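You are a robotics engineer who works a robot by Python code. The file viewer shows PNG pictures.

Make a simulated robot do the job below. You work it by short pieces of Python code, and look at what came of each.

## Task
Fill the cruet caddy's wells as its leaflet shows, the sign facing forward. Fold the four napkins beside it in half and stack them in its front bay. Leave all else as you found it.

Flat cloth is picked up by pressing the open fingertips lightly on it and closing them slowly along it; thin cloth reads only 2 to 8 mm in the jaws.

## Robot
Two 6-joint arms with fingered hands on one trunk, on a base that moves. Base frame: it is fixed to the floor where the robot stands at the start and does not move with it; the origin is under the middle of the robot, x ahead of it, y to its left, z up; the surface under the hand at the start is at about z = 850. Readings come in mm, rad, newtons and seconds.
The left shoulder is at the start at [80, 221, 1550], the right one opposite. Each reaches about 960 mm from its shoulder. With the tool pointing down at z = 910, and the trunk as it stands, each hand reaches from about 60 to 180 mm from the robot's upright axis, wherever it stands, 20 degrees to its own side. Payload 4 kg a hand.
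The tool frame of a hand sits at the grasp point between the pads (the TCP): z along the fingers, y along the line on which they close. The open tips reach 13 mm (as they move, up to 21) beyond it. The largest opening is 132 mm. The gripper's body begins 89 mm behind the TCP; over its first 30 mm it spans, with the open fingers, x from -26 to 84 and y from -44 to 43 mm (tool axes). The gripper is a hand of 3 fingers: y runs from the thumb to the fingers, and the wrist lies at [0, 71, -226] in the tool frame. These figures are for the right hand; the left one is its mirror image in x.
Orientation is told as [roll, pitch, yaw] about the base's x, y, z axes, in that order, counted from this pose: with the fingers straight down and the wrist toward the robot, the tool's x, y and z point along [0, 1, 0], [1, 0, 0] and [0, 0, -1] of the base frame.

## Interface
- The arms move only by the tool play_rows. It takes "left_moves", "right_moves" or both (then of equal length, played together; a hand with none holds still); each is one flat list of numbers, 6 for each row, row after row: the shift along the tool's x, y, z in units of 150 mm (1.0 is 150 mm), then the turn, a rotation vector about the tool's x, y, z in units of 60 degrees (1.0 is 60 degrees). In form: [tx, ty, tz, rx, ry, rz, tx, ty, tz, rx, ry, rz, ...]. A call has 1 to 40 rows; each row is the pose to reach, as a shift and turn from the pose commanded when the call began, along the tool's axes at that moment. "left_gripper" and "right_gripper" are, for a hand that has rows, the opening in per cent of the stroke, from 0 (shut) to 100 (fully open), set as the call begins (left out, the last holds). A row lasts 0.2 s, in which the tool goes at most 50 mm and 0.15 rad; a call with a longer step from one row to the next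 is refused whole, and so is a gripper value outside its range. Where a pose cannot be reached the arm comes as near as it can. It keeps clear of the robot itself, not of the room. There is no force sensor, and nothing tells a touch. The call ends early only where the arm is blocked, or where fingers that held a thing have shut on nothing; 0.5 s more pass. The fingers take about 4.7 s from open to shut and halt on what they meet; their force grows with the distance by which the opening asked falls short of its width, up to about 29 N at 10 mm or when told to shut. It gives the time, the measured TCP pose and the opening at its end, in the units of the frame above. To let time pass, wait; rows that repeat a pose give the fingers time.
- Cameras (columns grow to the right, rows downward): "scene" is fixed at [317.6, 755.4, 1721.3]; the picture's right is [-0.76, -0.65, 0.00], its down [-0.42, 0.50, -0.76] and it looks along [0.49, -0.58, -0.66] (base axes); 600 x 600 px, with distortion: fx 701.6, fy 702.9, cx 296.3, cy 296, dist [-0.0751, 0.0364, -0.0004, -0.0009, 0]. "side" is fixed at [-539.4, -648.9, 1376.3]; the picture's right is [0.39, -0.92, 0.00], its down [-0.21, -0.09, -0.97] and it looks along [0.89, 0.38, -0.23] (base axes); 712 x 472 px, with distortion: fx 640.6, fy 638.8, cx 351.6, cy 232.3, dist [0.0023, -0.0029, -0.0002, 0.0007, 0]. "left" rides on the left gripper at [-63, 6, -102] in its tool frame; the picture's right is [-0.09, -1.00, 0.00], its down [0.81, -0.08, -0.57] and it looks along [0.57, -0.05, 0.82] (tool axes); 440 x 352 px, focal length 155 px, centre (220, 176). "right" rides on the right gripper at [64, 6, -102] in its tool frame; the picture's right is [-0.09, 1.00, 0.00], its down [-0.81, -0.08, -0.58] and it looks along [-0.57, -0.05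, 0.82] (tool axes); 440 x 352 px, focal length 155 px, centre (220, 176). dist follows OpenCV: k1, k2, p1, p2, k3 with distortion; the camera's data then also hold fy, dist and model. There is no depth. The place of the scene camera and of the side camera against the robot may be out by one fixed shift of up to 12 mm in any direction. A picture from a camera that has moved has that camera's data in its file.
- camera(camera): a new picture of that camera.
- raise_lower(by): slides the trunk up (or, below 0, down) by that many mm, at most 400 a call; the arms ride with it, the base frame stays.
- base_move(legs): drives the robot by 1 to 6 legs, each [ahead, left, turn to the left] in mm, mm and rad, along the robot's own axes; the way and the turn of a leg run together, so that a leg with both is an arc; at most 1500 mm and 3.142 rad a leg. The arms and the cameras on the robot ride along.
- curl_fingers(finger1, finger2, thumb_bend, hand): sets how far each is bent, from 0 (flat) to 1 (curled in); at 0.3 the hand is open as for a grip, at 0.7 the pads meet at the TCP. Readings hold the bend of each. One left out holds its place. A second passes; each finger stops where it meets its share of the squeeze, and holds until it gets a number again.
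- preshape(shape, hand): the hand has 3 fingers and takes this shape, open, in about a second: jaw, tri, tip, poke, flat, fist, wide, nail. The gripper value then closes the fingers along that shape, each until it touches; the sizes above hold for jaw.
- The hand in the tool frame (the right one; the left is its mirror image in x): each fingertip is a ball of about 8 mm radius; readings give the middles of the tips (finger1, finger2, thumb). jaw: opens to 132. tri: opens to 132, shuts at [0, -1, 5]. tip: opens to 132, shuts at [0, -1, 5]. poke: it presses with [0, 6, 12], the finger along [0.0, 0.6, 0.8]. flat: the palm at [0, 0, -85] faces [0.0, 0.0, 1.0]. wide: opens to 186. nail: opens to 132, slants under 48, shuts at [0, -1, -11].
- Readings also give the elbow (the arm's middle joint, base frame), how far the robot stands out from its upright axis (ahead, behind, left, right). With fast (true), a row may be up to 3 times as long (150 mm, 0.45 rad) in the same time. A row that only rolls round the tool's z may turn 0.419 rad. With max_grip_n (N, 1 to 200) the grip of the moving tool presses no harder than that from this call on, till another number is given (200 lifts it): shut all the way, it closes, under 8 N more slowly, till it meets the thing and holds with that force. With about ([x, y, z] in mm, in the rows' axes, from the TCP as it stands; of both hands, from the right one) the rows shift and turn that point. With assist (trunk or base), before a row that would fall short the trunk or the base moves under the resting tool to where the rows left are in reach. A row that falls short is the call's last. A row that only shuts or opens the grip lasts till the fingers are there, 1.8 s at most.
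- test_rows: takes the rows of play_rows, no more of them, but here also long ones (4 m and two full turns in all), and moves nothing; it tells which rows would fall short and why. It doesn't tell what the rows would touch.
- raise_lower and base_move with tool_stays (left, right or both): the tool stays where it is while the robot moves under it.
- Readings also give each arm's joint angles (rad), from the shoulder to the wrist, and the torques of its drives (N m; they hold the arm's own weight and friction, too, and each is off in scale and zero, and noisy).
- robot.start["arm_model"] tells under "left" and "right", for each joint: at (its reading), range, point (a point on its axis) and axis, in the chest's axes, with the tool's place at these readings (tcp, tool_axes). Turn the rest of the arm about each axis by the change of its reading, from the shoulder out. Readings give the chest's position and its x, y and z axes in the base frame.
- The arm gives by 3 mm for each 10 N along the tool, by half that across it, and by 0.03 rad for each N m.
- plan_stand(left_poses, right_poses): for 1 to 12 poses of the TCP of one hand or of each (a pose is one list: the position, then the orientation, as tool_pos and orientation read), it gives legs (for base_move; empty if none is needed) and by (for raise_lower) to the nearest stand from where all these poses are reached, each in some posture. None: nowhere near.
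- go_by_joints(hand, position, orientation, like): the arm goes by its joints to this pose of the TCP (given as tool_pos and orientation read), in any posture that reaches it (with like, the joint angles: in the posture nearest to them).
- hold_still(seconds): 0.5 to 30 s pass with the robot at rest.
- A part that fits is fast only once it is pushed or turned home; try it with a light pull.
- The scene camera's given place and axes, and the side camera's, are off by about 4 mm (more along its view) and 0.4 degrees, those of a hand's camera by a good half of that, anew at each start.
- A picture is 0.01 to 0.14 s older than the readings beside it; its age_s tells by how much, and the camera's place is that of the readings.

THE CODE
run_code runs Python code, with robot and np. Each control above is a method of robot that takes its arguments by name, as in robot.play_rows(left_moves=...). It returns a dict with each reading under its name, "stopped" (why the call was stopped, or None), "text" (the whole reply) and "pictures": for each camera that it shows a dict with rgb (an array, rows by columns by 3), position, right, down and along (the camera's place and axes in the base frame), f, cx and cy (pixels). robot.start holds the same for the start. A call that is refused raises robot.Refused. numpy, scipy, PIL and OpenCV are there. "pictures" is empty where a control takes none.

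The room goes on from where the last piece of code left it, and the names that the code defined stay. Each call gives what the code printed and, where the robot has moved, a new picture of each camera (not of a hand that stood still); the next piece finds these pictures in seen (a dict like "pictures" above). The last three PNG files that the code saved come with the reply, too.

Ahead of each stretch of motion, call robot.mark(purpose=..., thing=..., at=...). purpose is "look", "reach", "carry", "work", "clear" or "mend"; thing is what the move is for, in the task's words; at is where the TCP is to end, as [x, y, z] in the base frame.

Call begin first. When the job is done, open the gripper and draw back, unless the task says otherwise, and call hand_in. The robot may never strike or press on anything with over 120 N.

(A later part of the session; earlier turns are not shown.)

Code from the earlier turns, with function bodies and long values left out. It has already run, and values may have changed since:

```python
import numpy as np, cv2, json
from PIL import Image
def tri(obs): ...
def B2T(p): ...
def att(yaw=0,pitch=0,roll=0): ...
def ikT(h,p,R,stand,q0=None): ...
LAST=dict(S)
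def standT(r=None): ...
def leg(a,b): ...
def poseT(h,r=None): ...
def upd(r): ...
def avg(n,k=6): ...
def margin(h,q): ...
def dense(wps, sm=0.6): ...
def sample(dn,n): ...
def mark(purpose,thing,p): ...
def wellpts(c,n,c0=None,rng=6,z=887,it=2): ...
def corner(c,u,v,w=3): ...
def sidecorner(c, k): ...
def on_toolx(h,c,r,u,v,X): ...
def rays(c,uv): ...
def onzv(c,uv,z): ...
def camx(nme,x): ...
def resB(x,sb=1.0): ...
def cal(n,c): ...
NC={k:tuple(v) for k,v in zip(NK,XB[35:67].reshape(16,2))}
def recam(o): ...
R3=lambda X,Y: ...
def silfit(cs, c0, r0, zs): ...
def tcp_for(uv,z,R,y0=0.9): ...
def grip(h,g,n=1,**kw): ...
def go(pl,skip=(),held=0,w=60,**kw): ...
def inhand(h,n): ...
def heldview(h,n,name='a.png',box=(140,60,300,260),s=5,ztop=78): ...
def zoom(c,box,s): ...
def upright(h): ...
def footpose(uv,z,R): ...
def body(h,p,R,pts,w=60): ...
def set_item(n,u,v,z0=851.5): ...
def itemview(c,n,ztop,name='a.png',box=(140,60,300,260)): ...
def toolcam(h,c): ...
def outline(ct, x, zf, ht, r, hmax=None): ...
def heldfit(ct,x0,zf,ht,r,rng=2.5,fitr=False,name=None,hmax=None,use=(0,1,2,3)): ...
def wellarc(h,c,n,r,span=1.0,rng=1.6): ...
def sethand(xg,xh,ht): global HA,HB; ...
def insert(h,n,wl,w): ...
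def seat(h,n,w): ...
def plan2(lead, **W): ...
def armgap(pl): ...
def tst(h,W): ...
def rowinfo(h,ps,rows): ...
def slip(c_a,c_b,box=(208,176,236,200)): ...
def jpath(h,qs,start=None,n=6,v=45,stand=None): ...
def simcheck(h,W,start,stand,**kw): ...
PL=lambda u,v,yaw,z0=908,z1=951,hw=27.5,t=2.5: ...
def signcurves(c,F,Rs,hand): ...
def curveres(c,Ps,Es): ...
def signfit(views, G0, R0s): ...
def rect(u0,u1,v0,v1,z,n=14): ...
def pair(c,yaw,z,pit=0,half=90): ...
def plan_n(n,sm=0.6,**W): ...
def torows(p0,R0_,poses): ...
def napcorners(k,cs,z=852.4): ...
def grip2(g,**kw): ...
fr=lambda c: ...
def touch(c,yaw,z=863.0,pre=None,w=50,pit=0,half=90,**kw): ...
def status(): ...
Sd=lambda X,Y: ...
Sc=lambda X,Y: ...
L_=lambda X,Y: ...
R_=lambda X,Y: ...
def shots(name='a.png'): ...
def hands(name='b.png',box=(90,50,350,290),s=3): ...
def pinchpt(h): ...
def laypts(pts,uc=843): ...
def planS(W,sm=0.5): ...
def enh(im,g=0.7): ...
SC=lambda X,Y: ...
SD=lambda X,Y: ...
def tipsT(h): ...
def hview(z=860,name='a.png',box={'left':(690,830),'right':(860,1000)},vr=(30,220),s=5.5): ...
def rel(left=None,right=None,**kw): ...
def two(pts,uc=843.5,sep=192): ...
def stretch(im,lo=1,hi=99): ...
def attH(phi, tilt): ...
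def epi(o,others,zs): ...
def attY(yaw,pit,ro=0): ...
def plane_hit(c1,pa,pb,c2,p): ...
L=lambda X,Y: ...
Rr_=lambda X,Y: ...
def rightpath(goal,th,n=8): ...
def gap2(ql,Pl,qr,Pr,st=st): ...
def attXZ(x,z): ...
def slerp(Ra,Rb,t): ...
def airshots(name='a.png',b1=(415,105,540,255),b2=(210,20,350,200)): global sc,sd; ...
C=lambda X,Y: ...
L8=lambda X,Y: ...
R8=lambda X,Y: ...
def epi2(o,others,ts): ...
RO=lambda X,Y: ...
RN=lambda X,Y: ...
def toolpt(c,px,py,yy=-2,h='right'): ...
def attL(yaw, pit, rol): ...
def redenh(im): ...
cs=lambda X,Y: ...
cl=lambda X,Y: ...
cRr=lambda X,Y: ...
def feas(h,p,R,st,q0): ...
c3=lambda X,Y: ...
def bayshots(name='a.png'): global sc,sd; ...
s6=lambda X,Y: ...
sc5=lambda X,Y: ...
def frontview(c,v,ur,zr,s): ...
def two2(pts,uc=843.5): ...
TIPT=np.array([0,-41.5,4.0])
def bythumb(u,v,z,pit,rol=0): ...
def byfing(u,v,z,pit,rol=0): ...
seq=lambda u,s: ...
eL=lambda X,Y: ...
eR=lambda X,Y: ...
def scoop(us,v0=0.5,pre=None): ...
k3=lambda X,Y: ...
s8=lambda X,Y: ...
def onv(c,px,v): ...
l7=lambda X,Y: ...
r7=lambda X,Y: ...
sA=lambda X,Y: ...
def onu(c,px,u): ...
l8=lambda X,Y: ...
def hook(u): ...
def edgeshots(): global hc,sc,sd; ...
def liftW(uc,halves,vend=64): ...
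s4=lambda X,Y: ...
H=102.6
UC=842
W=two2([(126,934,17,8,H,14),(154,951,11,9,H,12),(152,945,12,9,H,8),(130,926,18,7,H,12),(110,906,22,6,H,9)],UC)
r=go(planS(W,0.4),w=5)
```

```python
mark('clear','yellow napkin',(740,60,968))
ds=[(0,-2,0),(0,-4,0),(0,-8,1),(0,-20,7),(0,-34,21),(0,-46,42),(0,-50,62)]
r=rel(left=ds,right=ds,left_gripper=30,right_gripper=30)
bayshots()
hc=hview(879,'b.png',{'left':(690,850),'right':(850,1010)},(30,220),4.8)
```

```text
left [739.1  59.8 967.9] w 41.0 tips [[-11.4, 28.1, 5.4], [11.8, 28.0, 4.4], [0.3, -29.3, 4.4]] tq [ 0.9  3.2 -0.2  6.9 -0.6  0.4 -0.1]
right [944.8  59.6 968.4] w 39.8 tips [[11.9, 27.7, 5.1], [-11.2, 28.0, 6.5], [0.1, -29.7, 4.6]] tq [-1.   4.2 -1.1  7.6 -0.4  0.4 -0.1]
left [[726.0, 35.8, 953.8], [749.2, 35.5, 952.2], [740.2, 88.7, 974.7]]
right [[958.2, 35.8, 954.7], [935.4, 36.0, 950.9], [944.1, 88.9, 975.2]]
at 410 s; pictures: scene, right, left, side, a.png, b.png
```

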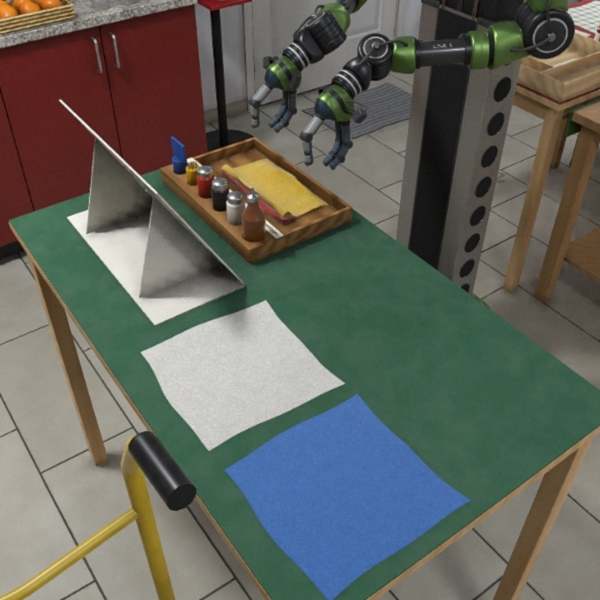

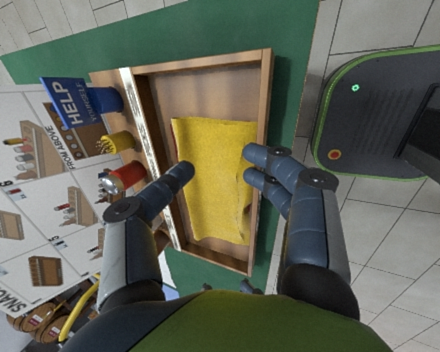

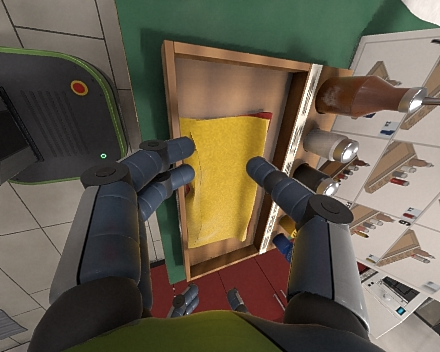

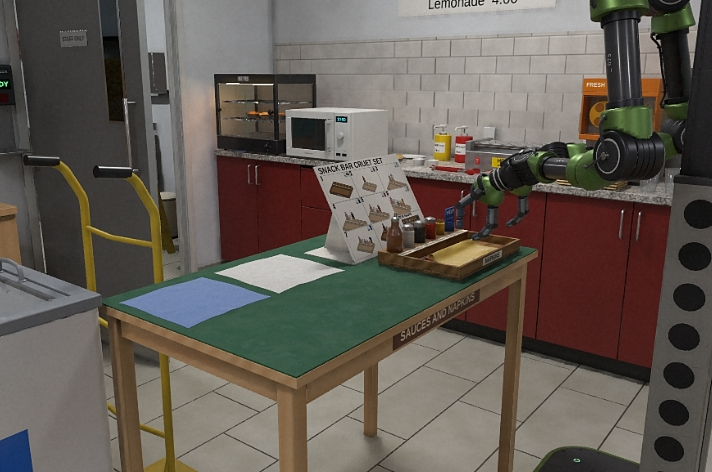

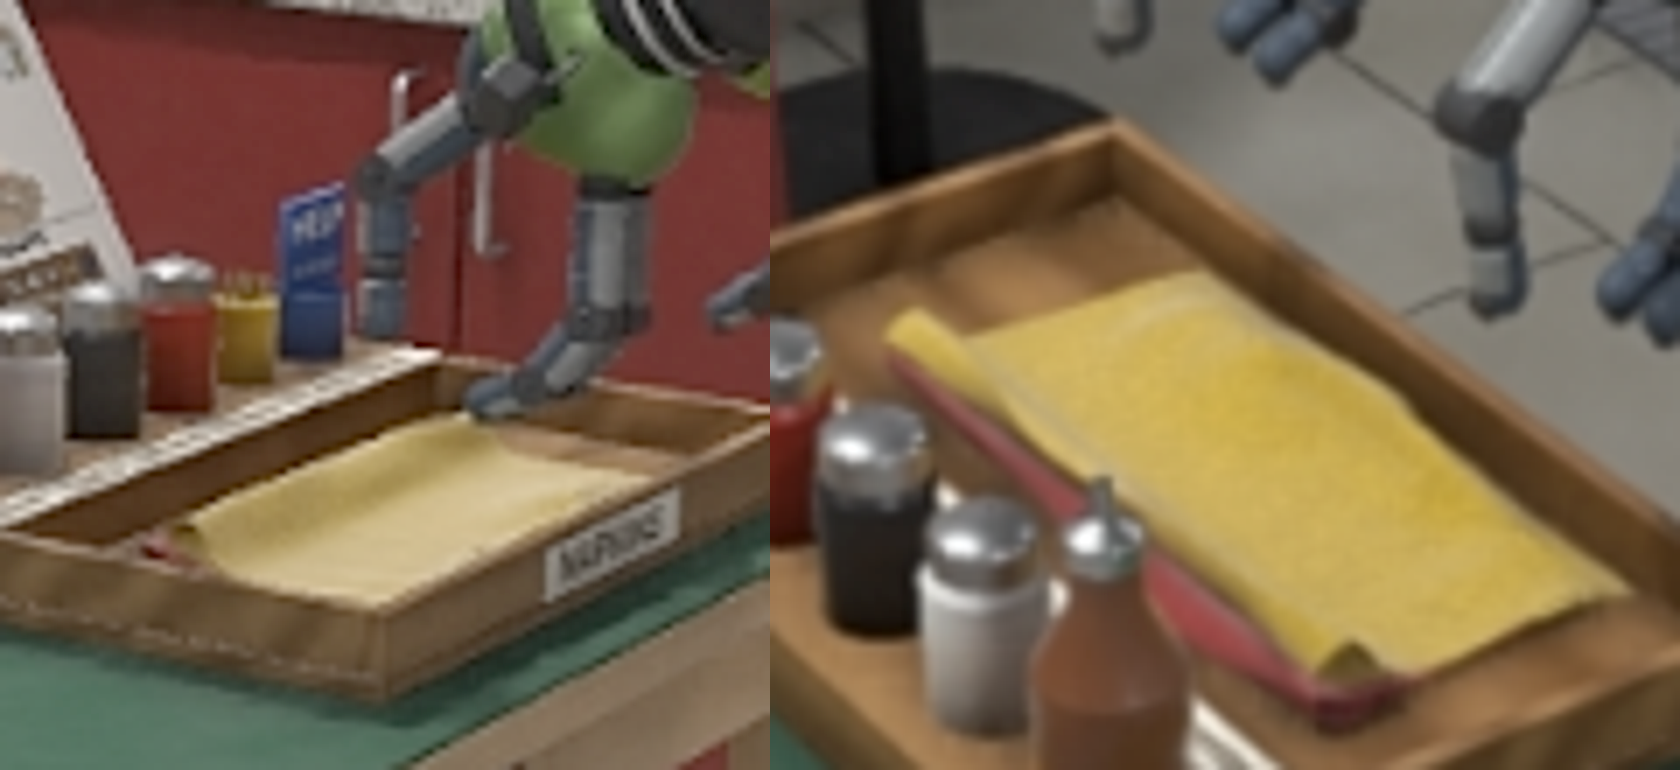

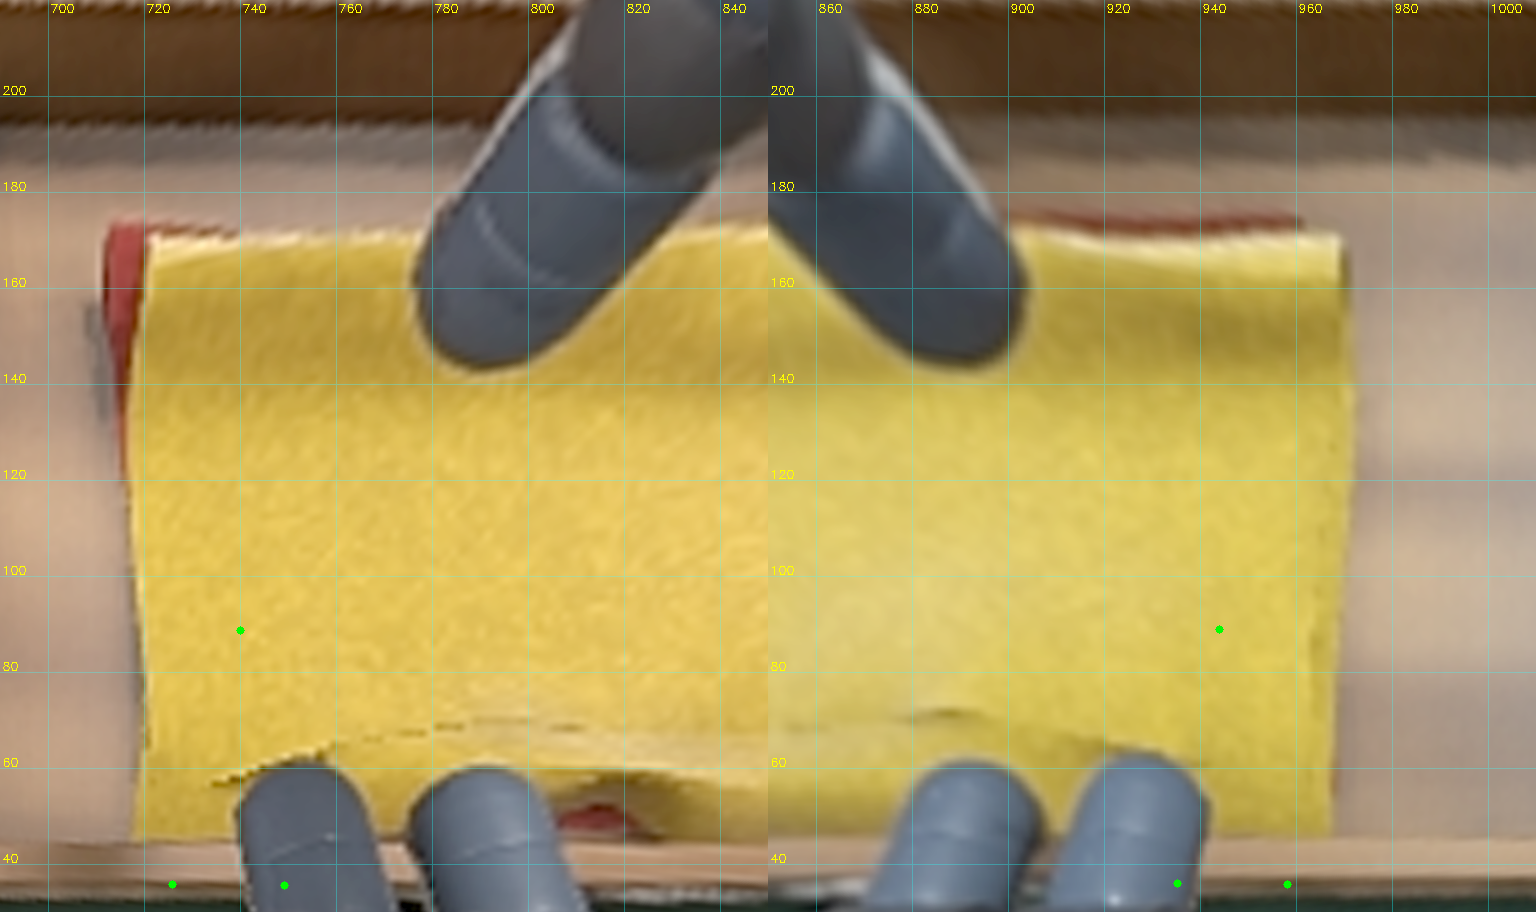

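```python
print({k:np.round(v,1) for k,v in NC.items()})
def allposes(u,s,vt):
    return [bythumb(u,vt,880,-4),bythumb(u,vt,859,-4),bythumb(u,180,859,-4),bythumb(u,4,859,-4),bythumb(u,3,870,24),byfing(u,-40,806,46),byfing(u,9,806,46),byfing(u,-9,861,46),(np.array([u,50,1010.]),att(180,24,s*5)),(np.array([u,64,1150.]),att(180,0,s*14)),(np.array([u,50,1110.]),att(180,-5,s*14)),(np.array([u,170,1000.]),att(180,-3,s*14))]
for bv,tz in [(-366,1579),(-345,1579),(-366,1530),(-345,1530),(-366,1500),(-366,1470)]:
    s_=(425,bv,90,tz); 
    for h,u,s in (('left',323,-1),('right',523,1)):
        q=np.array(LAST[h+'_joint angles']); row=[]
        for p,R in allposes(u,s,376):
            q,e,pts=ikT(h,p,R,s_,q0=q); row.append('%.2f%s'%(margin(h,q),'*' if e>1 else ' '))
        print(bv,tz,h,' '.join(row))
```

```text
{'w++': array([557.9, 580.4]), 'w+-': array([546.4, 328.4]), 'w--': array([297.1, 338.4]), 'w-+': array([309.6, 589.3]), 'b++': array([266.8, 587.1]), 'b+-': array([268.4, 335.5]), 'b--': array([ 19.6, 332. ]), 'b-+': array([ 19.7, 581.9]), 'y++': array([275.2, 283.9]), 'y-+': array([ 26.9, 297.3]), 'y--': array([10.8, 46.5]), 'y+-': array([258.8,  32.8]), 'r--': array([303.8,  37.4]), 'r+-': array([553.3,  41.2]), 'r++': array([550.8, 292.5]), 'r-+': array([302.1, 288.6])}
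-366 1579 left 0.15* 0.12* 0.31  0.64  0.68  0.73  0.80  0.74  0.56  0.15  0.20  0.25 
-366 1579 right 0.16* 0.13* 0.32  0.65  0.69  0.72  0.82  0.74  0.57  0.16  0.21  0.26 
-345 1579 left 0.00* 0.00* 0.00* 0.00* 0.00* 0.00* 0.00* 0.00* 0.00* 0.00* 0.00* 0.00*
-345 1579 right 0.20* 0.16* 0.35  0.72  0.66  0.57  0.86  0.72  0.54  0.18  0.23  0.27 
-366 1530 left 0.19  0.07  0.00* 0.00* 0.00* 0.00* 0.00* 0.00* 0.00* 0.00* 0.00* 0.00*
-366 1530 right 0.21  0.26* 0.27  0.58  0.62  0.72  0.78  0.66  0.42  0.07  0.13  0.20 
-345 1530 left 0.18  0.21  0.28  0.63  0.59  0.58  0.74  0.63  0.39  0.09  0.15  0.20 
-345 1530 right 0.19  0.22  0.29  0.65  0.60  0.57  0.75  0.64  0.39  0.09  0.16  0.21 
-366 1500 left 0.15  0.18  0.24  0.53  0.58  0.66  0.72  0.62  0.33  0.01  0.08  0.15 
-366 1500 right 0.16  0.19  0.25  0.54  0.59  0.67  0.73  0.63  0.34  0.02  0.09  0.16 
-366 1470 left 0.13  0.14  0.21  0.49  0.56  0.61  0.68  0.58  0.26  0.00* 0.03  0.11 
-366 1470 right 0.14  0.15  0.23  0.51  0.56  0.62  0.68  0.59  0.26  0.00* 0.03  0.12
at 410 s; pictures: none, as the robot has not moved
```

```python
mark('reach','white napkin',bythumb(321,374,859,-4)[0])
r=upd(robot.base_move(legs=[leg(standT()[:3],(423,-348,90))])); print(r['stopped'],standT())
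r=upd(robot.raise_lower(by=-60)); print(r['stopped'],standT(),poseT('left')[0])
W={'left':[(*bythumb(322,372,882,-4),42)],'right':[(*bythumb(524,365,882,-4),42)]}
r=go(planS(W,0.5),w=66,left_gripper=50,right_gripper=50)
hc=hview(852.5,'b.png',{'left':(280,420),'right':(430,570)},(280,440),5)
```

```text
None (np.float64(417.0511894121946), np.float64(-340.1825471858804), np.float64(89.2082880440855), 1579.1)
None (np.float64(416.7357532615438), np.float64(-340.16018572656867), np.float64(89.2082880440855), 1519.5) [324.69  80.87 908.8 ]
left {'err': 0.04, 'margin': 0.18, 'leaf': 235.16, 'items': 290.19, 'jump': 0.22} vinegar q [-0.22  0.5   0.    0.91 -0.19 -0.81 -2.82] elbow [ 246.  -47. 1209.]
right {'err': 0.03, 'margin': 0.15, 'leaf': 56.46, 'items': 66.54, 'jump': 0.22} vinegar q [-0.23  0.49  0.    0.93 -0.17 -0.81 -2.85] elbow [ 595.  -56. 1207.]
left 8 rows; at [322.7 331.9 888.2] err [ 0.7  1.1 -0.7] rot [ 0.1  -0.11  0.11] w 65.1
right 8 rows; at [524.1 324.  887.9] err [ 0.1  0.1 -1. ] rot [ 0.22  0.11 -0.25] w 65.5
left [[311.0, 291.4, 885.8], [334.5, 290.5, 886.3], [322.8, 373.2, 882.1]]
right [[535.9, 282.9, 885.7], [512.0, 282.4, 885.2], [524.0, 365.5, 881.4]]
at 418 s; pictures: scene, right, left, side, b.png
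```

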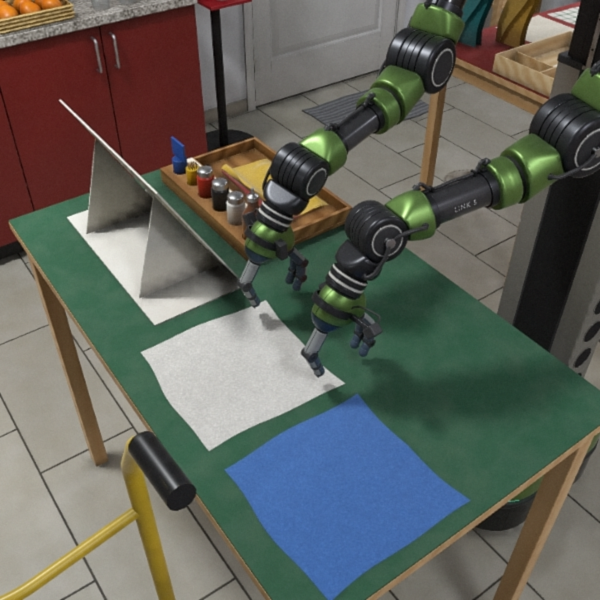

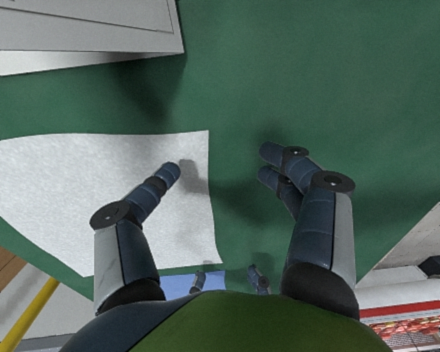

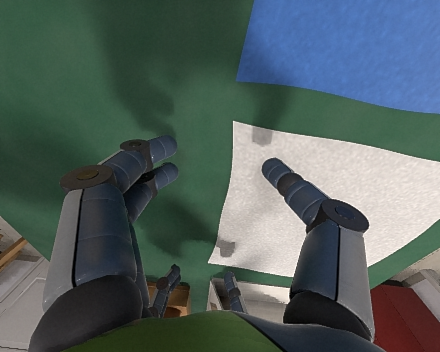

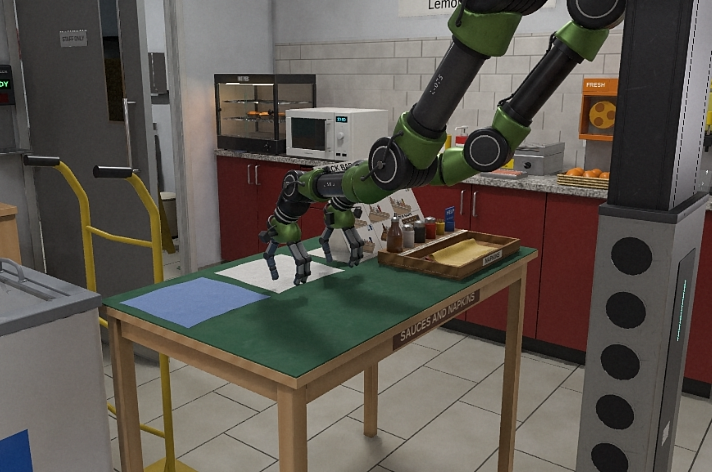

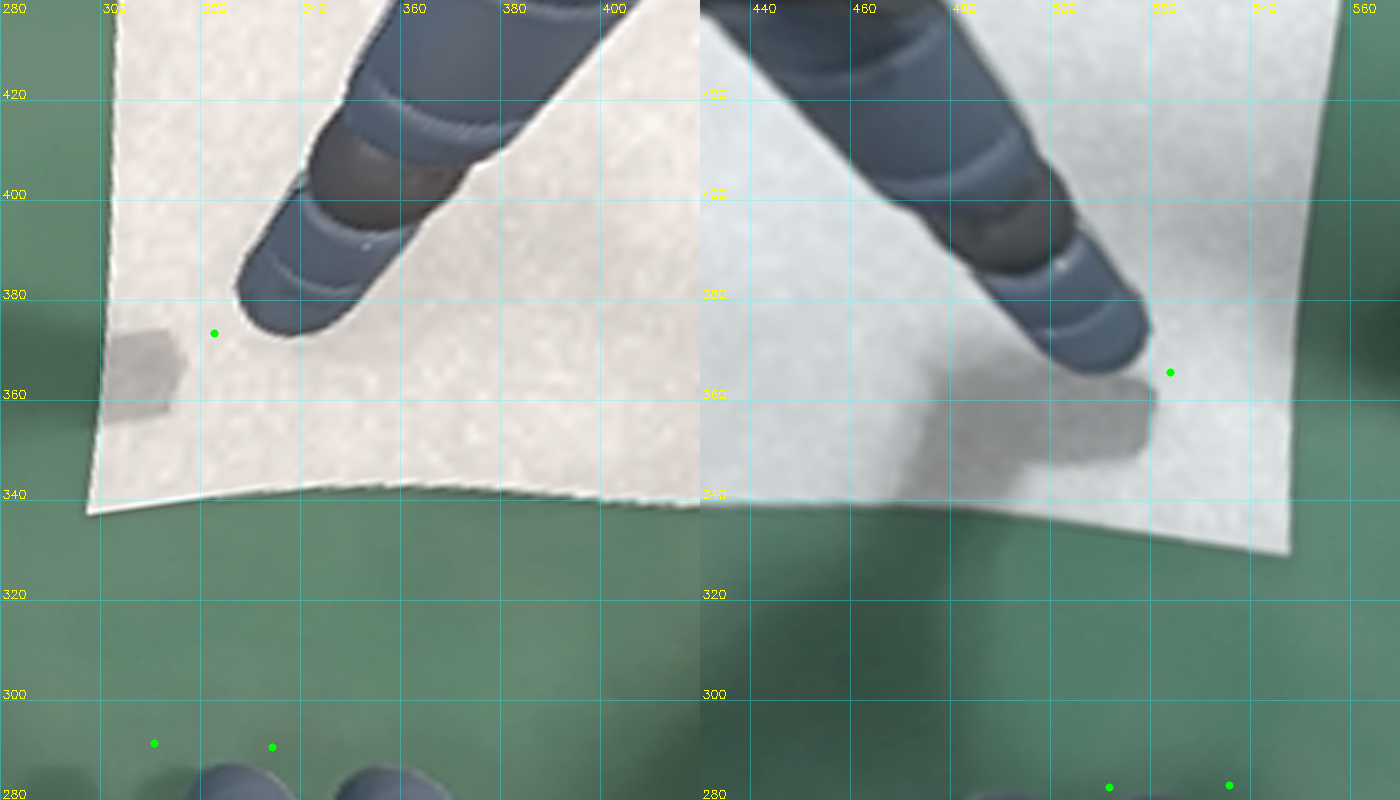

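```python
def slideW(P):
    W={}
    for h,(u,v) in P.items():
        W[h]=[(*bythumb(u,v,867,-4),14),(*bythumb(u,v,858.9,-4),4),(*bythumb(u,v-12,858.9,-4),9),(*bythumb(u,40,858.9,-4),26),(*bythumb(u,8,858.9,-4),15),(*bythumb(u,-1,858.9,-4),6),
              (*bythumb(u,-1,866,-2),6),(*bythumb(u,3,870,24),25),(*byfing(u,-44,810,45),25)]
    return W
def syncplan(W,sm=0.3):
    # same timing for both hands, waypoint by waypoint
    dn={h:dense([(*poseT(h),0)]+[(np.array(w[0],float),w[1],w[2]) for w in ws],sm) for h,ws in W.items()}
    n=int(np.ceil(max(d[0][-1] for d in dn.values()))); return {h:sample(d,n) for h,d in dn.items()}
W=slideW({'left':(323,376),'right':(524,367)})
pl=syncplan(W); print(len(pl['left']))
for h in pl: print([ (p+R@TIPT).round(1).tolist()[1:] for p,R in pl[h]])
mark('work','white napkin: slide hem over the table edge',W['left'][5][0])
r=go(pl,w=66); print(r['stopped'])
for h in ['left','right']: print(h,tipsT(h).round(1).tolist())
edgeshots()
```

```text
30
[[374.7, 873.4], [376.0, 864.9], [376.0, 860.9], [371.6, 858.9], [359.1, 858.9], [333.9, 858.9], [307.9, 858.9], [281.9, 858.9], [255.9, 858.9], [229.9, 858.9], [203.9, 858.9], [178.4, 858.9], [152.4, 858.9], [126.4, 858.9], [100.4, 858.9], [74.4, 858.9], [48.6, 858.9], [29.9, 858.9], [15.2, 858.9], [4.9, 858.9], [-0.4, 859.6], [-1.0, 864.4], [0.4, 866.8], [1.8, 867.8], [2.6, 868.8], [3.1, 869.7], [5.6, 870.0], [9.1, 869.8], [12.1, 869.4], [13.6, 869.0]]
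[[366.2, 873.3], [367.0, 864.9], [367.0, 860.9], [362.6, 858.9], [350.6, 858.9], [326.1, 858.9], [300.1, 858.9], [274.6, 858.9], [249.1, 858.9], [223.7, 858.9], [197.7, 858.9], [172.2, 858.9], [146.7, 858.9], [121.2, 858.9], [95.7, 858.9], [69.7, 858.9], [44.8, 858.9], [27.8, 858.9], [13.2, 858.9], [4.0, 858.9], [-0.7, 860.0], [-0.9, 864.9], [0.5, 866.8], [1.8, 867.9], [2.7, 868.9], [3.1, 869.8], [5.8, 870.0], [9.2, 869.8], [12.1, 869.4], [13.6, 869.0]]
left {'err': 0.04, 'margin': 0.19, 'leaf': 230.47, 'items': 288.04, 'jump': 0.22} vinegar q [-1.36 -0.48  0.    1.47 -1.6  -1.36 -1.  ] elbow [  61. -280. 1169.]
right {'err': 0.05, 'margin': 0.16, 'leaf': 44.53, 'items': 57.93, 'jump': 0.24} vinegar q [-1.32 -0.5   0.    1.48 -1.64 -1.3  -0.99] elbow [ 779. -298. 1172.]
left 30 rows; at [322.2 -19.4 842.8] err [-0.8 -0.8  0.3] rot [-0.08  0.37 -0.05] w 65.5
right 30 rows; at [526.  -18.5 844.1] err [2.  0.1 1.6] rot [-0.42 -0.21  0.3 ] w 65.6
None
left [[309.8, -45.2, 810.5], [333.7, -45.3, 810.3], [322.6, 12.4, 869.8]]
right [[538.1, -44.0, 812.0], [514.2, -44.1, 811.1], [525.4, 14.0, 870.7]]
at 425 s; pictures: scene, right, left, side, b.png
```

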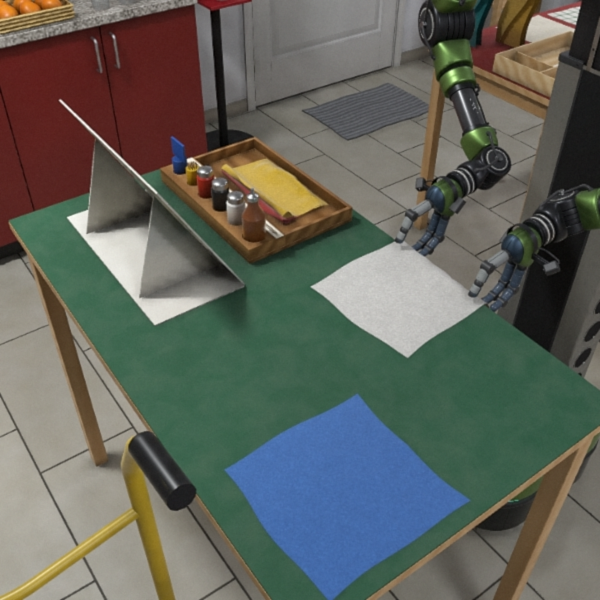

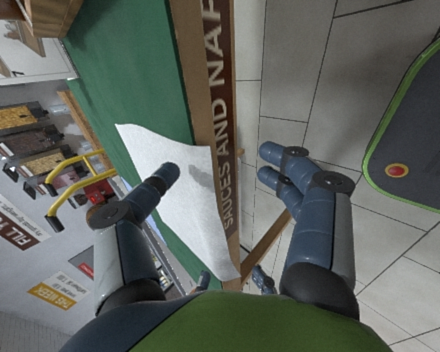

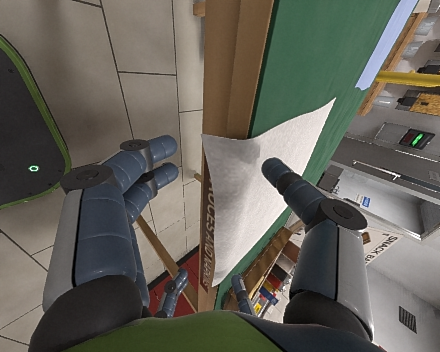

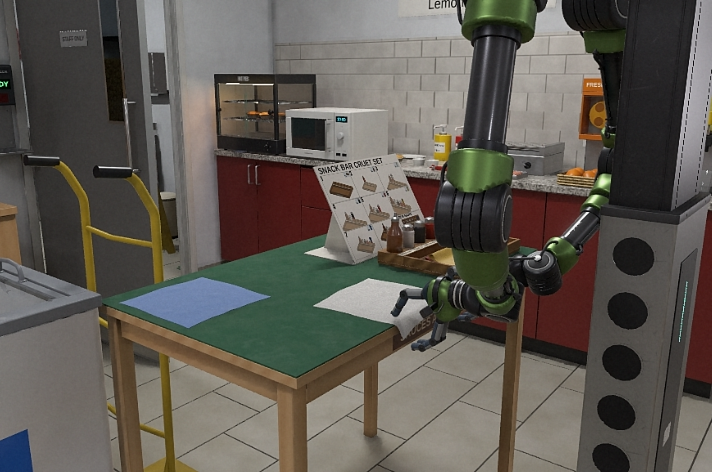

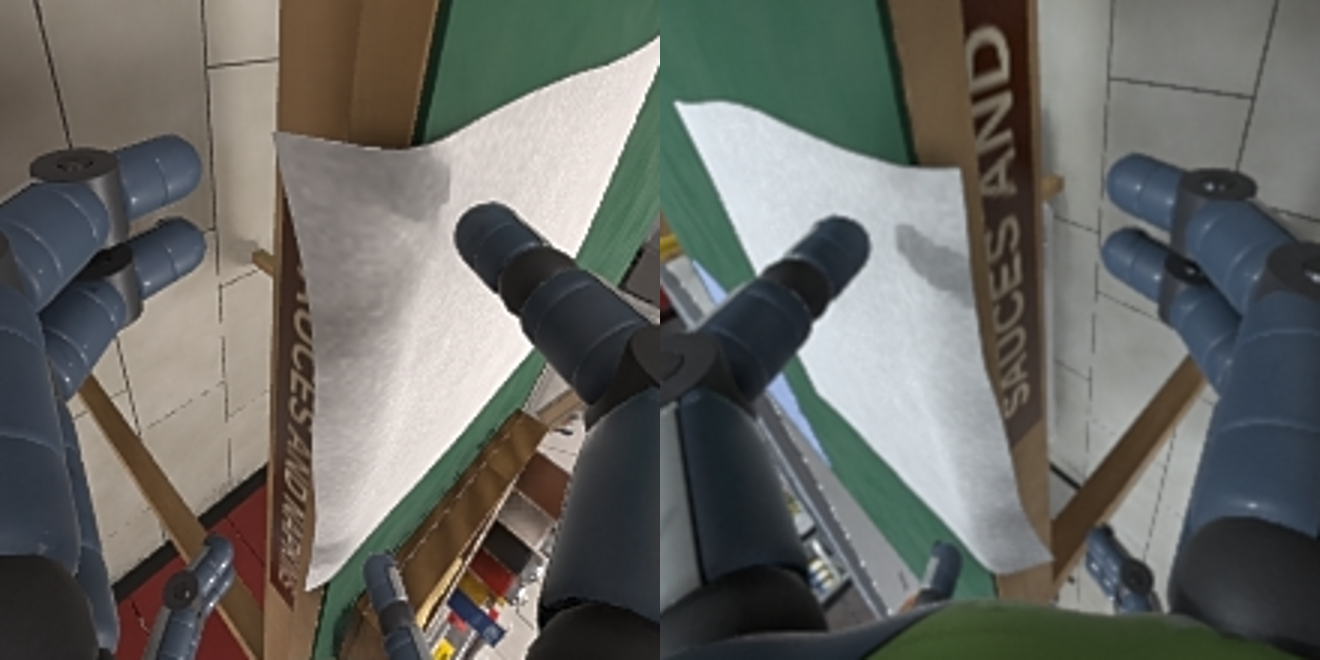

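```python
X,e=tri([(hc[0],*k3(274,131)),(hc[1],*k3(1054-660,560))]); print('left corner',B2T(X).round(1),e)
X,e=tri([(hc[0],*k3(305,590)),(hc[1],*k3(960-660,170))]); print('right corner',B2T(X).round(1),e)
print('edge',onv(hc[0],k3(415,140),2).round(1),onv(hc[1],k3(918-660,160),2).round(1))
print('back corners',onzv(hc[1],np.array([k3(675-660,102)]),852.5).round(1))
sc=cal('scene',avg('scene',6)); print(onzv(sc,np.array([(311,287),(408,357.5)]),852.5).round(1))
Image.fromarray(np.hstack([zoom(hc[0],(180,120,280,300),5),zoom(hc[1],(170,120,270,300),5)])).save('a.png')
```

```text
left corner [301.4 -24.2 824.3] [0.1, 0.1]
right corner [547.9 -14.6 846.3] [0.0, 0.0]
edge [301.2   2.  848. ] [546.8   2.  846.9]
back corners [[530.1 232.4]]
[[526.  237.7]
 [280.  213.3]]
at 425 s; pictures: a.png
```

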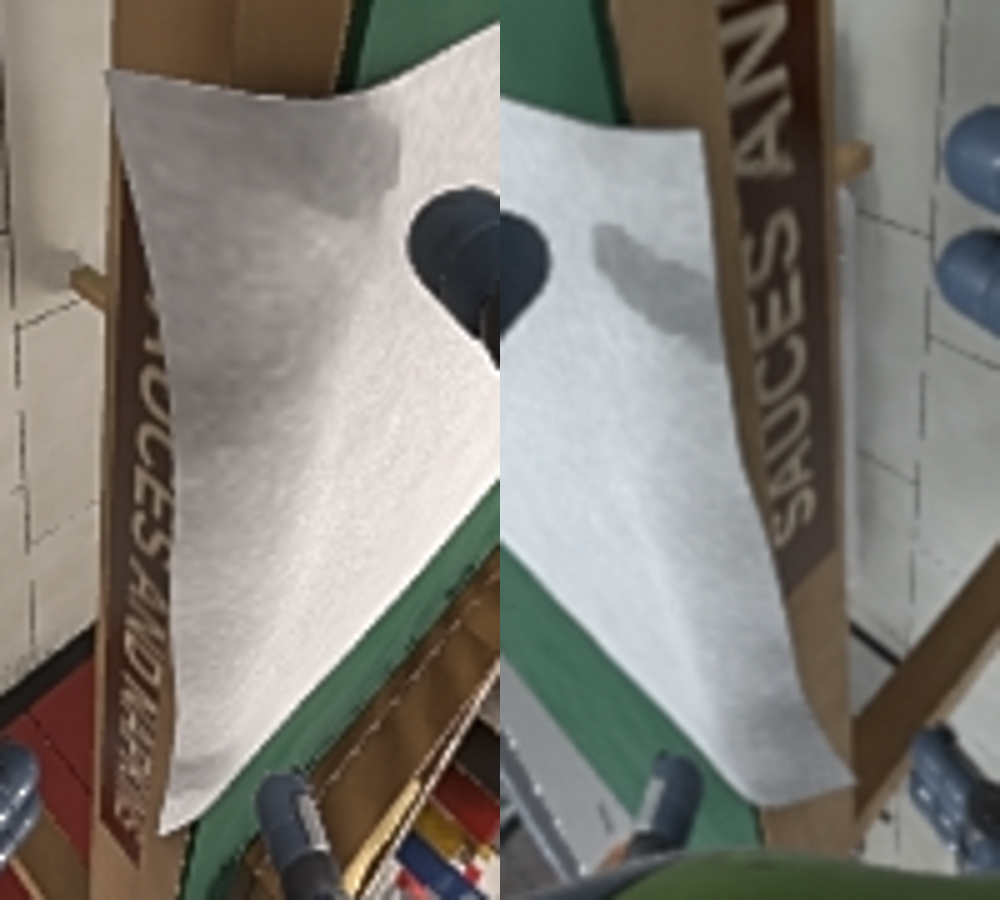

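```python
W={'left':[(*bythumb(323,12,866,45),8),(*bythumb(323,12,858.8,45),4),(*bythumb(323,12,858.8,45),4),(*bythumb(323,12,868,45),6)]}
rowsL=[(323,12,866),(323,12,861.5),(323,12,858.8),(323,12,858.8),(323,12,858.8),(323,12,858.8),(323,12,858.8),(323,12,863),(323,13,869)]
rowsR=[(524,21,867),(524,22,861.5),(524,22,858.4),(524,19,858.4),(524,12,858.4),(524,4,858.4),(524,-0.5,858.4),(524,-0.5,864),(524,8,869)]
pl={'left':[bythumb(*p,45) for p in rowsL],'right':[bythumb(*p,45) for p in rowsR]}
mark('mend','white napkin: slide hem over the table edge',pl['right'][6][0])
r=go(pl,w=66); print(r['stopped'])
for h in ['left','right']: print(h,tipsT(h).round(1).tolist())
edgeshots()
```

```text
left {'err': 0.03, 'margin': 0.49, 'leaf': 420.04, 'items': 412.42, 'jump': 0.06} vinegar q [-1.37 -0.48  0.    1.47 -1.6  -1.36 -1.  ] elbow [  61. -280. 1169.]
right {'err': 0.04, 'margin': 0.43, 'leaf': 315.5, 'items': 261.98, 'jump': 0.07} vinegar q [-1.37 -0.5   0.    1.49 -1.61 -1.34 -0.99] elbow [ 782. -291. 1173.]
left 9 rows; at [322.9 -19.7 842.8] err [-0.1 -0.5  0.3] rot [-0.08 -0.37 -0.09] w 65.8
right 9 rows; at [524.1 -24.5 842.1] err [ 0.1 -0.3 -0.4] rot [ 0.21 -0.08 -0.21] w 65.6
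None
left [[310.9, -45.5, 810.4], [334.8, -45.6, 810.5], [323.0, 12.1, 869.8]]
right [[536.0, -49.8, 809.7], [512.1, -49.7, 808.8], [523.9, 7.6, 869.1]]
at 427 s; pictures: scene, right, side, b.png
```

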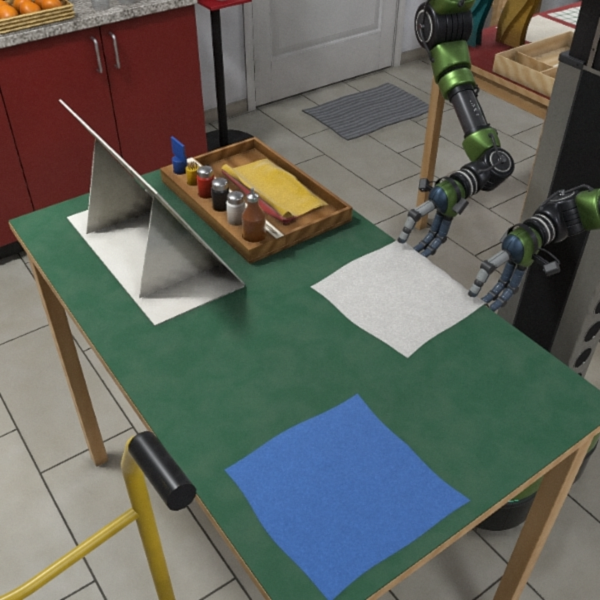

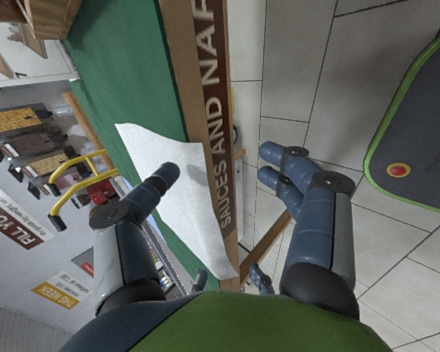

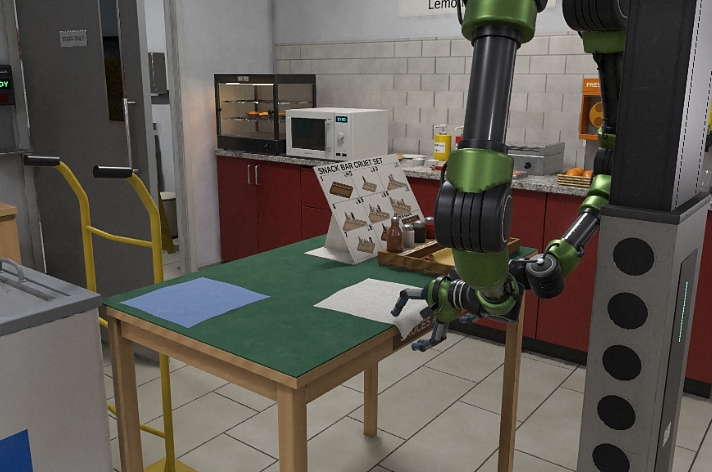

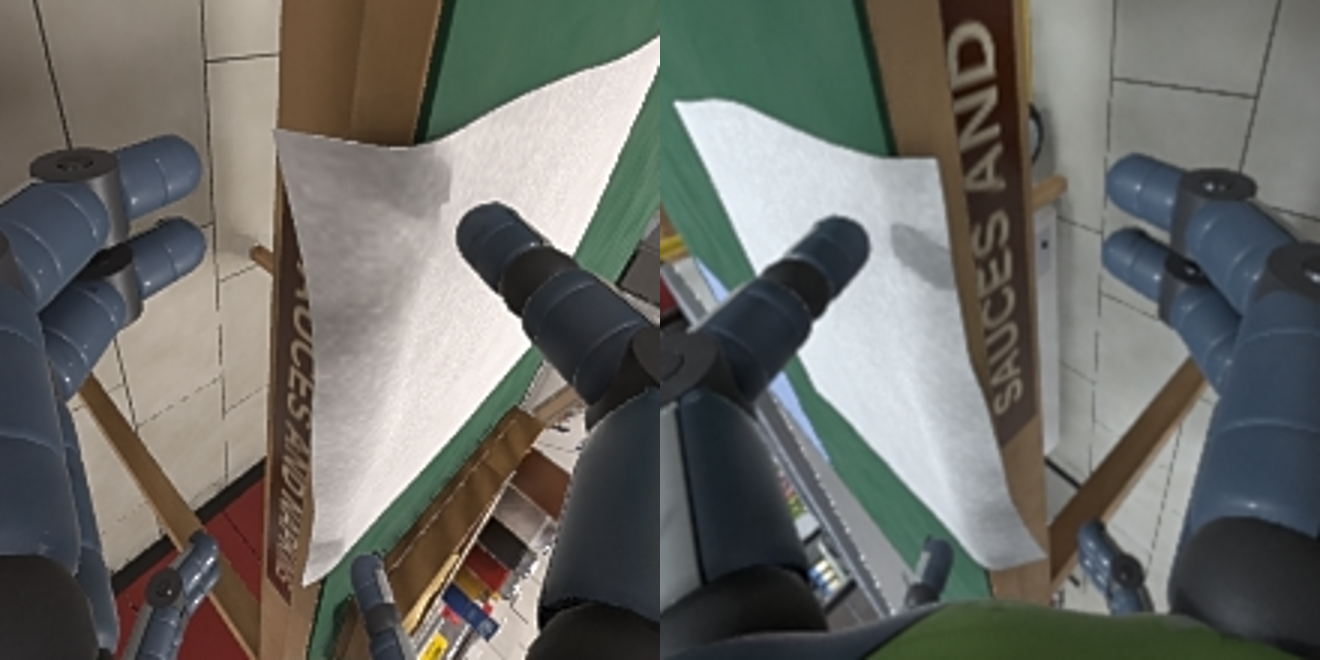

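```python
t0=np.array(LAST['right_joint torques'])
pl={'right':[bythumb(*p,45) for p in [(524,21,866),(524,22.5,860.5),(524,22.5,856.8),(524,22.5,856.8)]],'left':[bythumb(*p,45) for p in [(323,12,866),(323,12,860.5),(323,12,857.5),(323,12,857.5)]]}
mark('mend','white napkin: slide hem over the table edge',pl['right'][-1][0])
r=go(pl,w=66); print(r['stopped'],np.array(r['right_joint torques'])-t0)
for h in ['left','right']: print(h,tipsT(h).round(1).tolist(),r[h+'_fingertips'])
edgeshots()
```

```text
right {'err': 0.02, 'margin': 0.61, 'leaf': 314.98, 'items': 261.66, 'jump': 0.06} vinegar q [-1.25 -0.47  0.    1.42 -1.69 -1.25 -0.95] elbow [ 767. -304. 1168.]
left {'err': 0.05, 'margin': 0.49, 'leaf': 420.45, 'items': 413.1, 'jump': 0.06} vinegar q [-1.37 -0.46  0.    1.42 -1.6  -1.37 -0.97] elbow [  68. -278. 1167.]
right 4 rows; at [523.9  -9.3 831.5] err [-0.1  0.4  1.2] rot [-0.02  0.28  0.27] w 66.5
left 4 rows; at [322.9 -20.  831.8] err [-0.1  0.1  0.8] rot [ 0.32  0.08 -0.05] w 66.3
None [ 0.11  1.23 -1.1  -2.03  0.48  0.39  0.05]
left [[310.6, -45.6, 799.3], [334.5, -45.7, 799.2], [322.8, 13.1, 859.5]] [[-12.2, 41.1, 4.7], [11.7, 41.2, 4.7], [-0.2, -43.0, 4.1]]
right [[535.8, -34.6, 799.1], [511.9, -34.7, 798.4], [524.4, 24.7, 859.3]] [[11.9, 40.8, 4.9], [-12.0, 41.4, 5.5], [0.5, -43.7, 4.3]]
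at 428 s; pictures: scene, right, left, side, b.png
```

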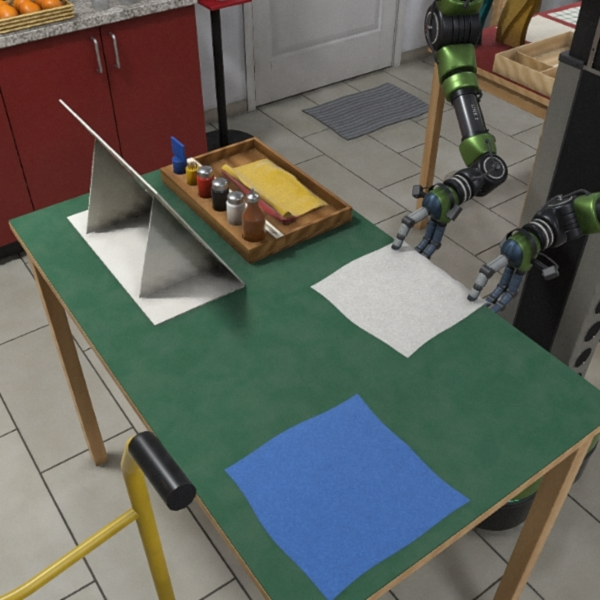

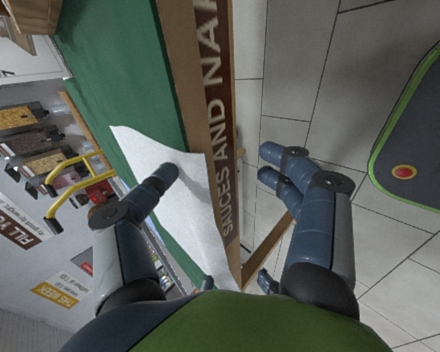

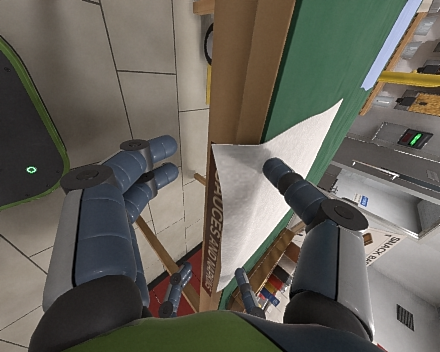

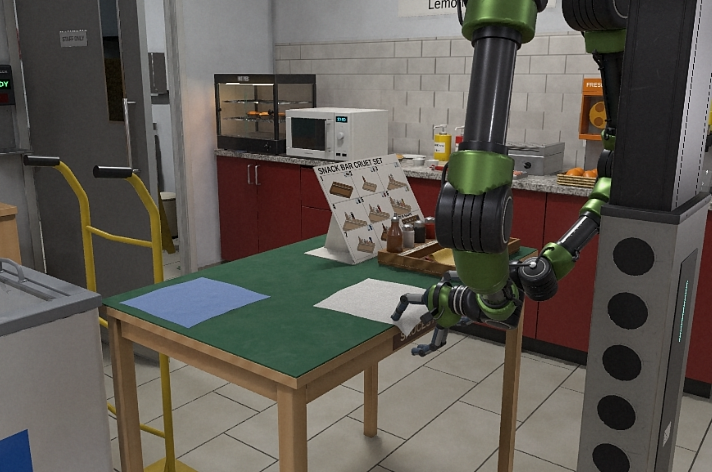

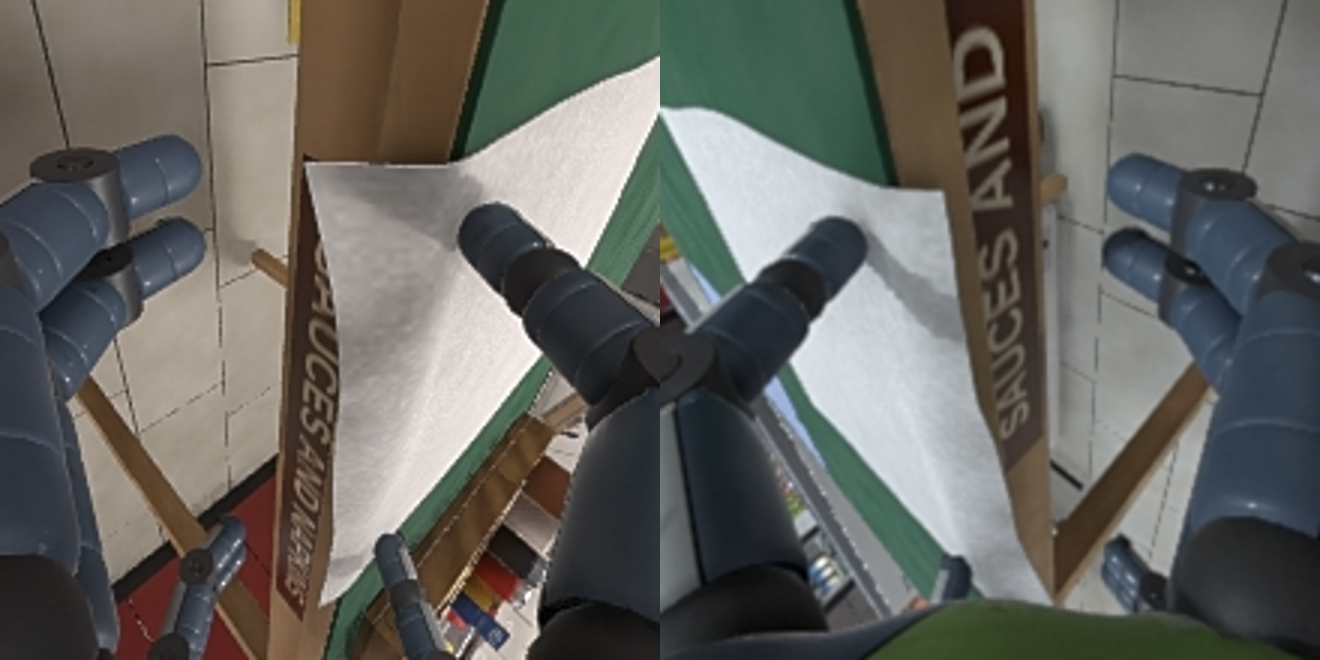

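```python
r=rel(right=[(0,-3,-0.6),(0,-10,-0.8),(0,-18,-0.8),(0,-24,-0.8),(0,-24,5),(0,-16,12)],left=[(0,0,0)]*4+[(0,0,5),(0,0,11)])
for h in ['left','right']: print(h,tipsT(h).round(1).tolist())
edgeshots()
```

```text
left [322.9 -19.1 841.9] w 65.6 tips [[-12.2, 41.1, 4.7], [11.7, 41.2, 4.7], [-0.1, -41.1, 3.5]] tq [ 0.5 -1.   0.   4.8 -1.  -0.6 -0. ]
right [524.3 -25.2 842.7] w 65.3 tips [[11.9, 40.8, 4.9], [-12.0, 41.4, 5.5], [-0.3, -41.5, 4.2]] tq [-1.4 -0.4 -1.3  5.  -0.9 -0.6  0.1]
left [[310.6, -44.7, 809.4], [334.5, -44.8, 809.3], [322.8, 12.3, 868.6]]
right [[536.1, -50.6, 810.4], [512.2, -50.7, 809.7], [524.0, 7.2, 869.0]]
at 431 s; pictures: scene, right, left, side, b.png
```

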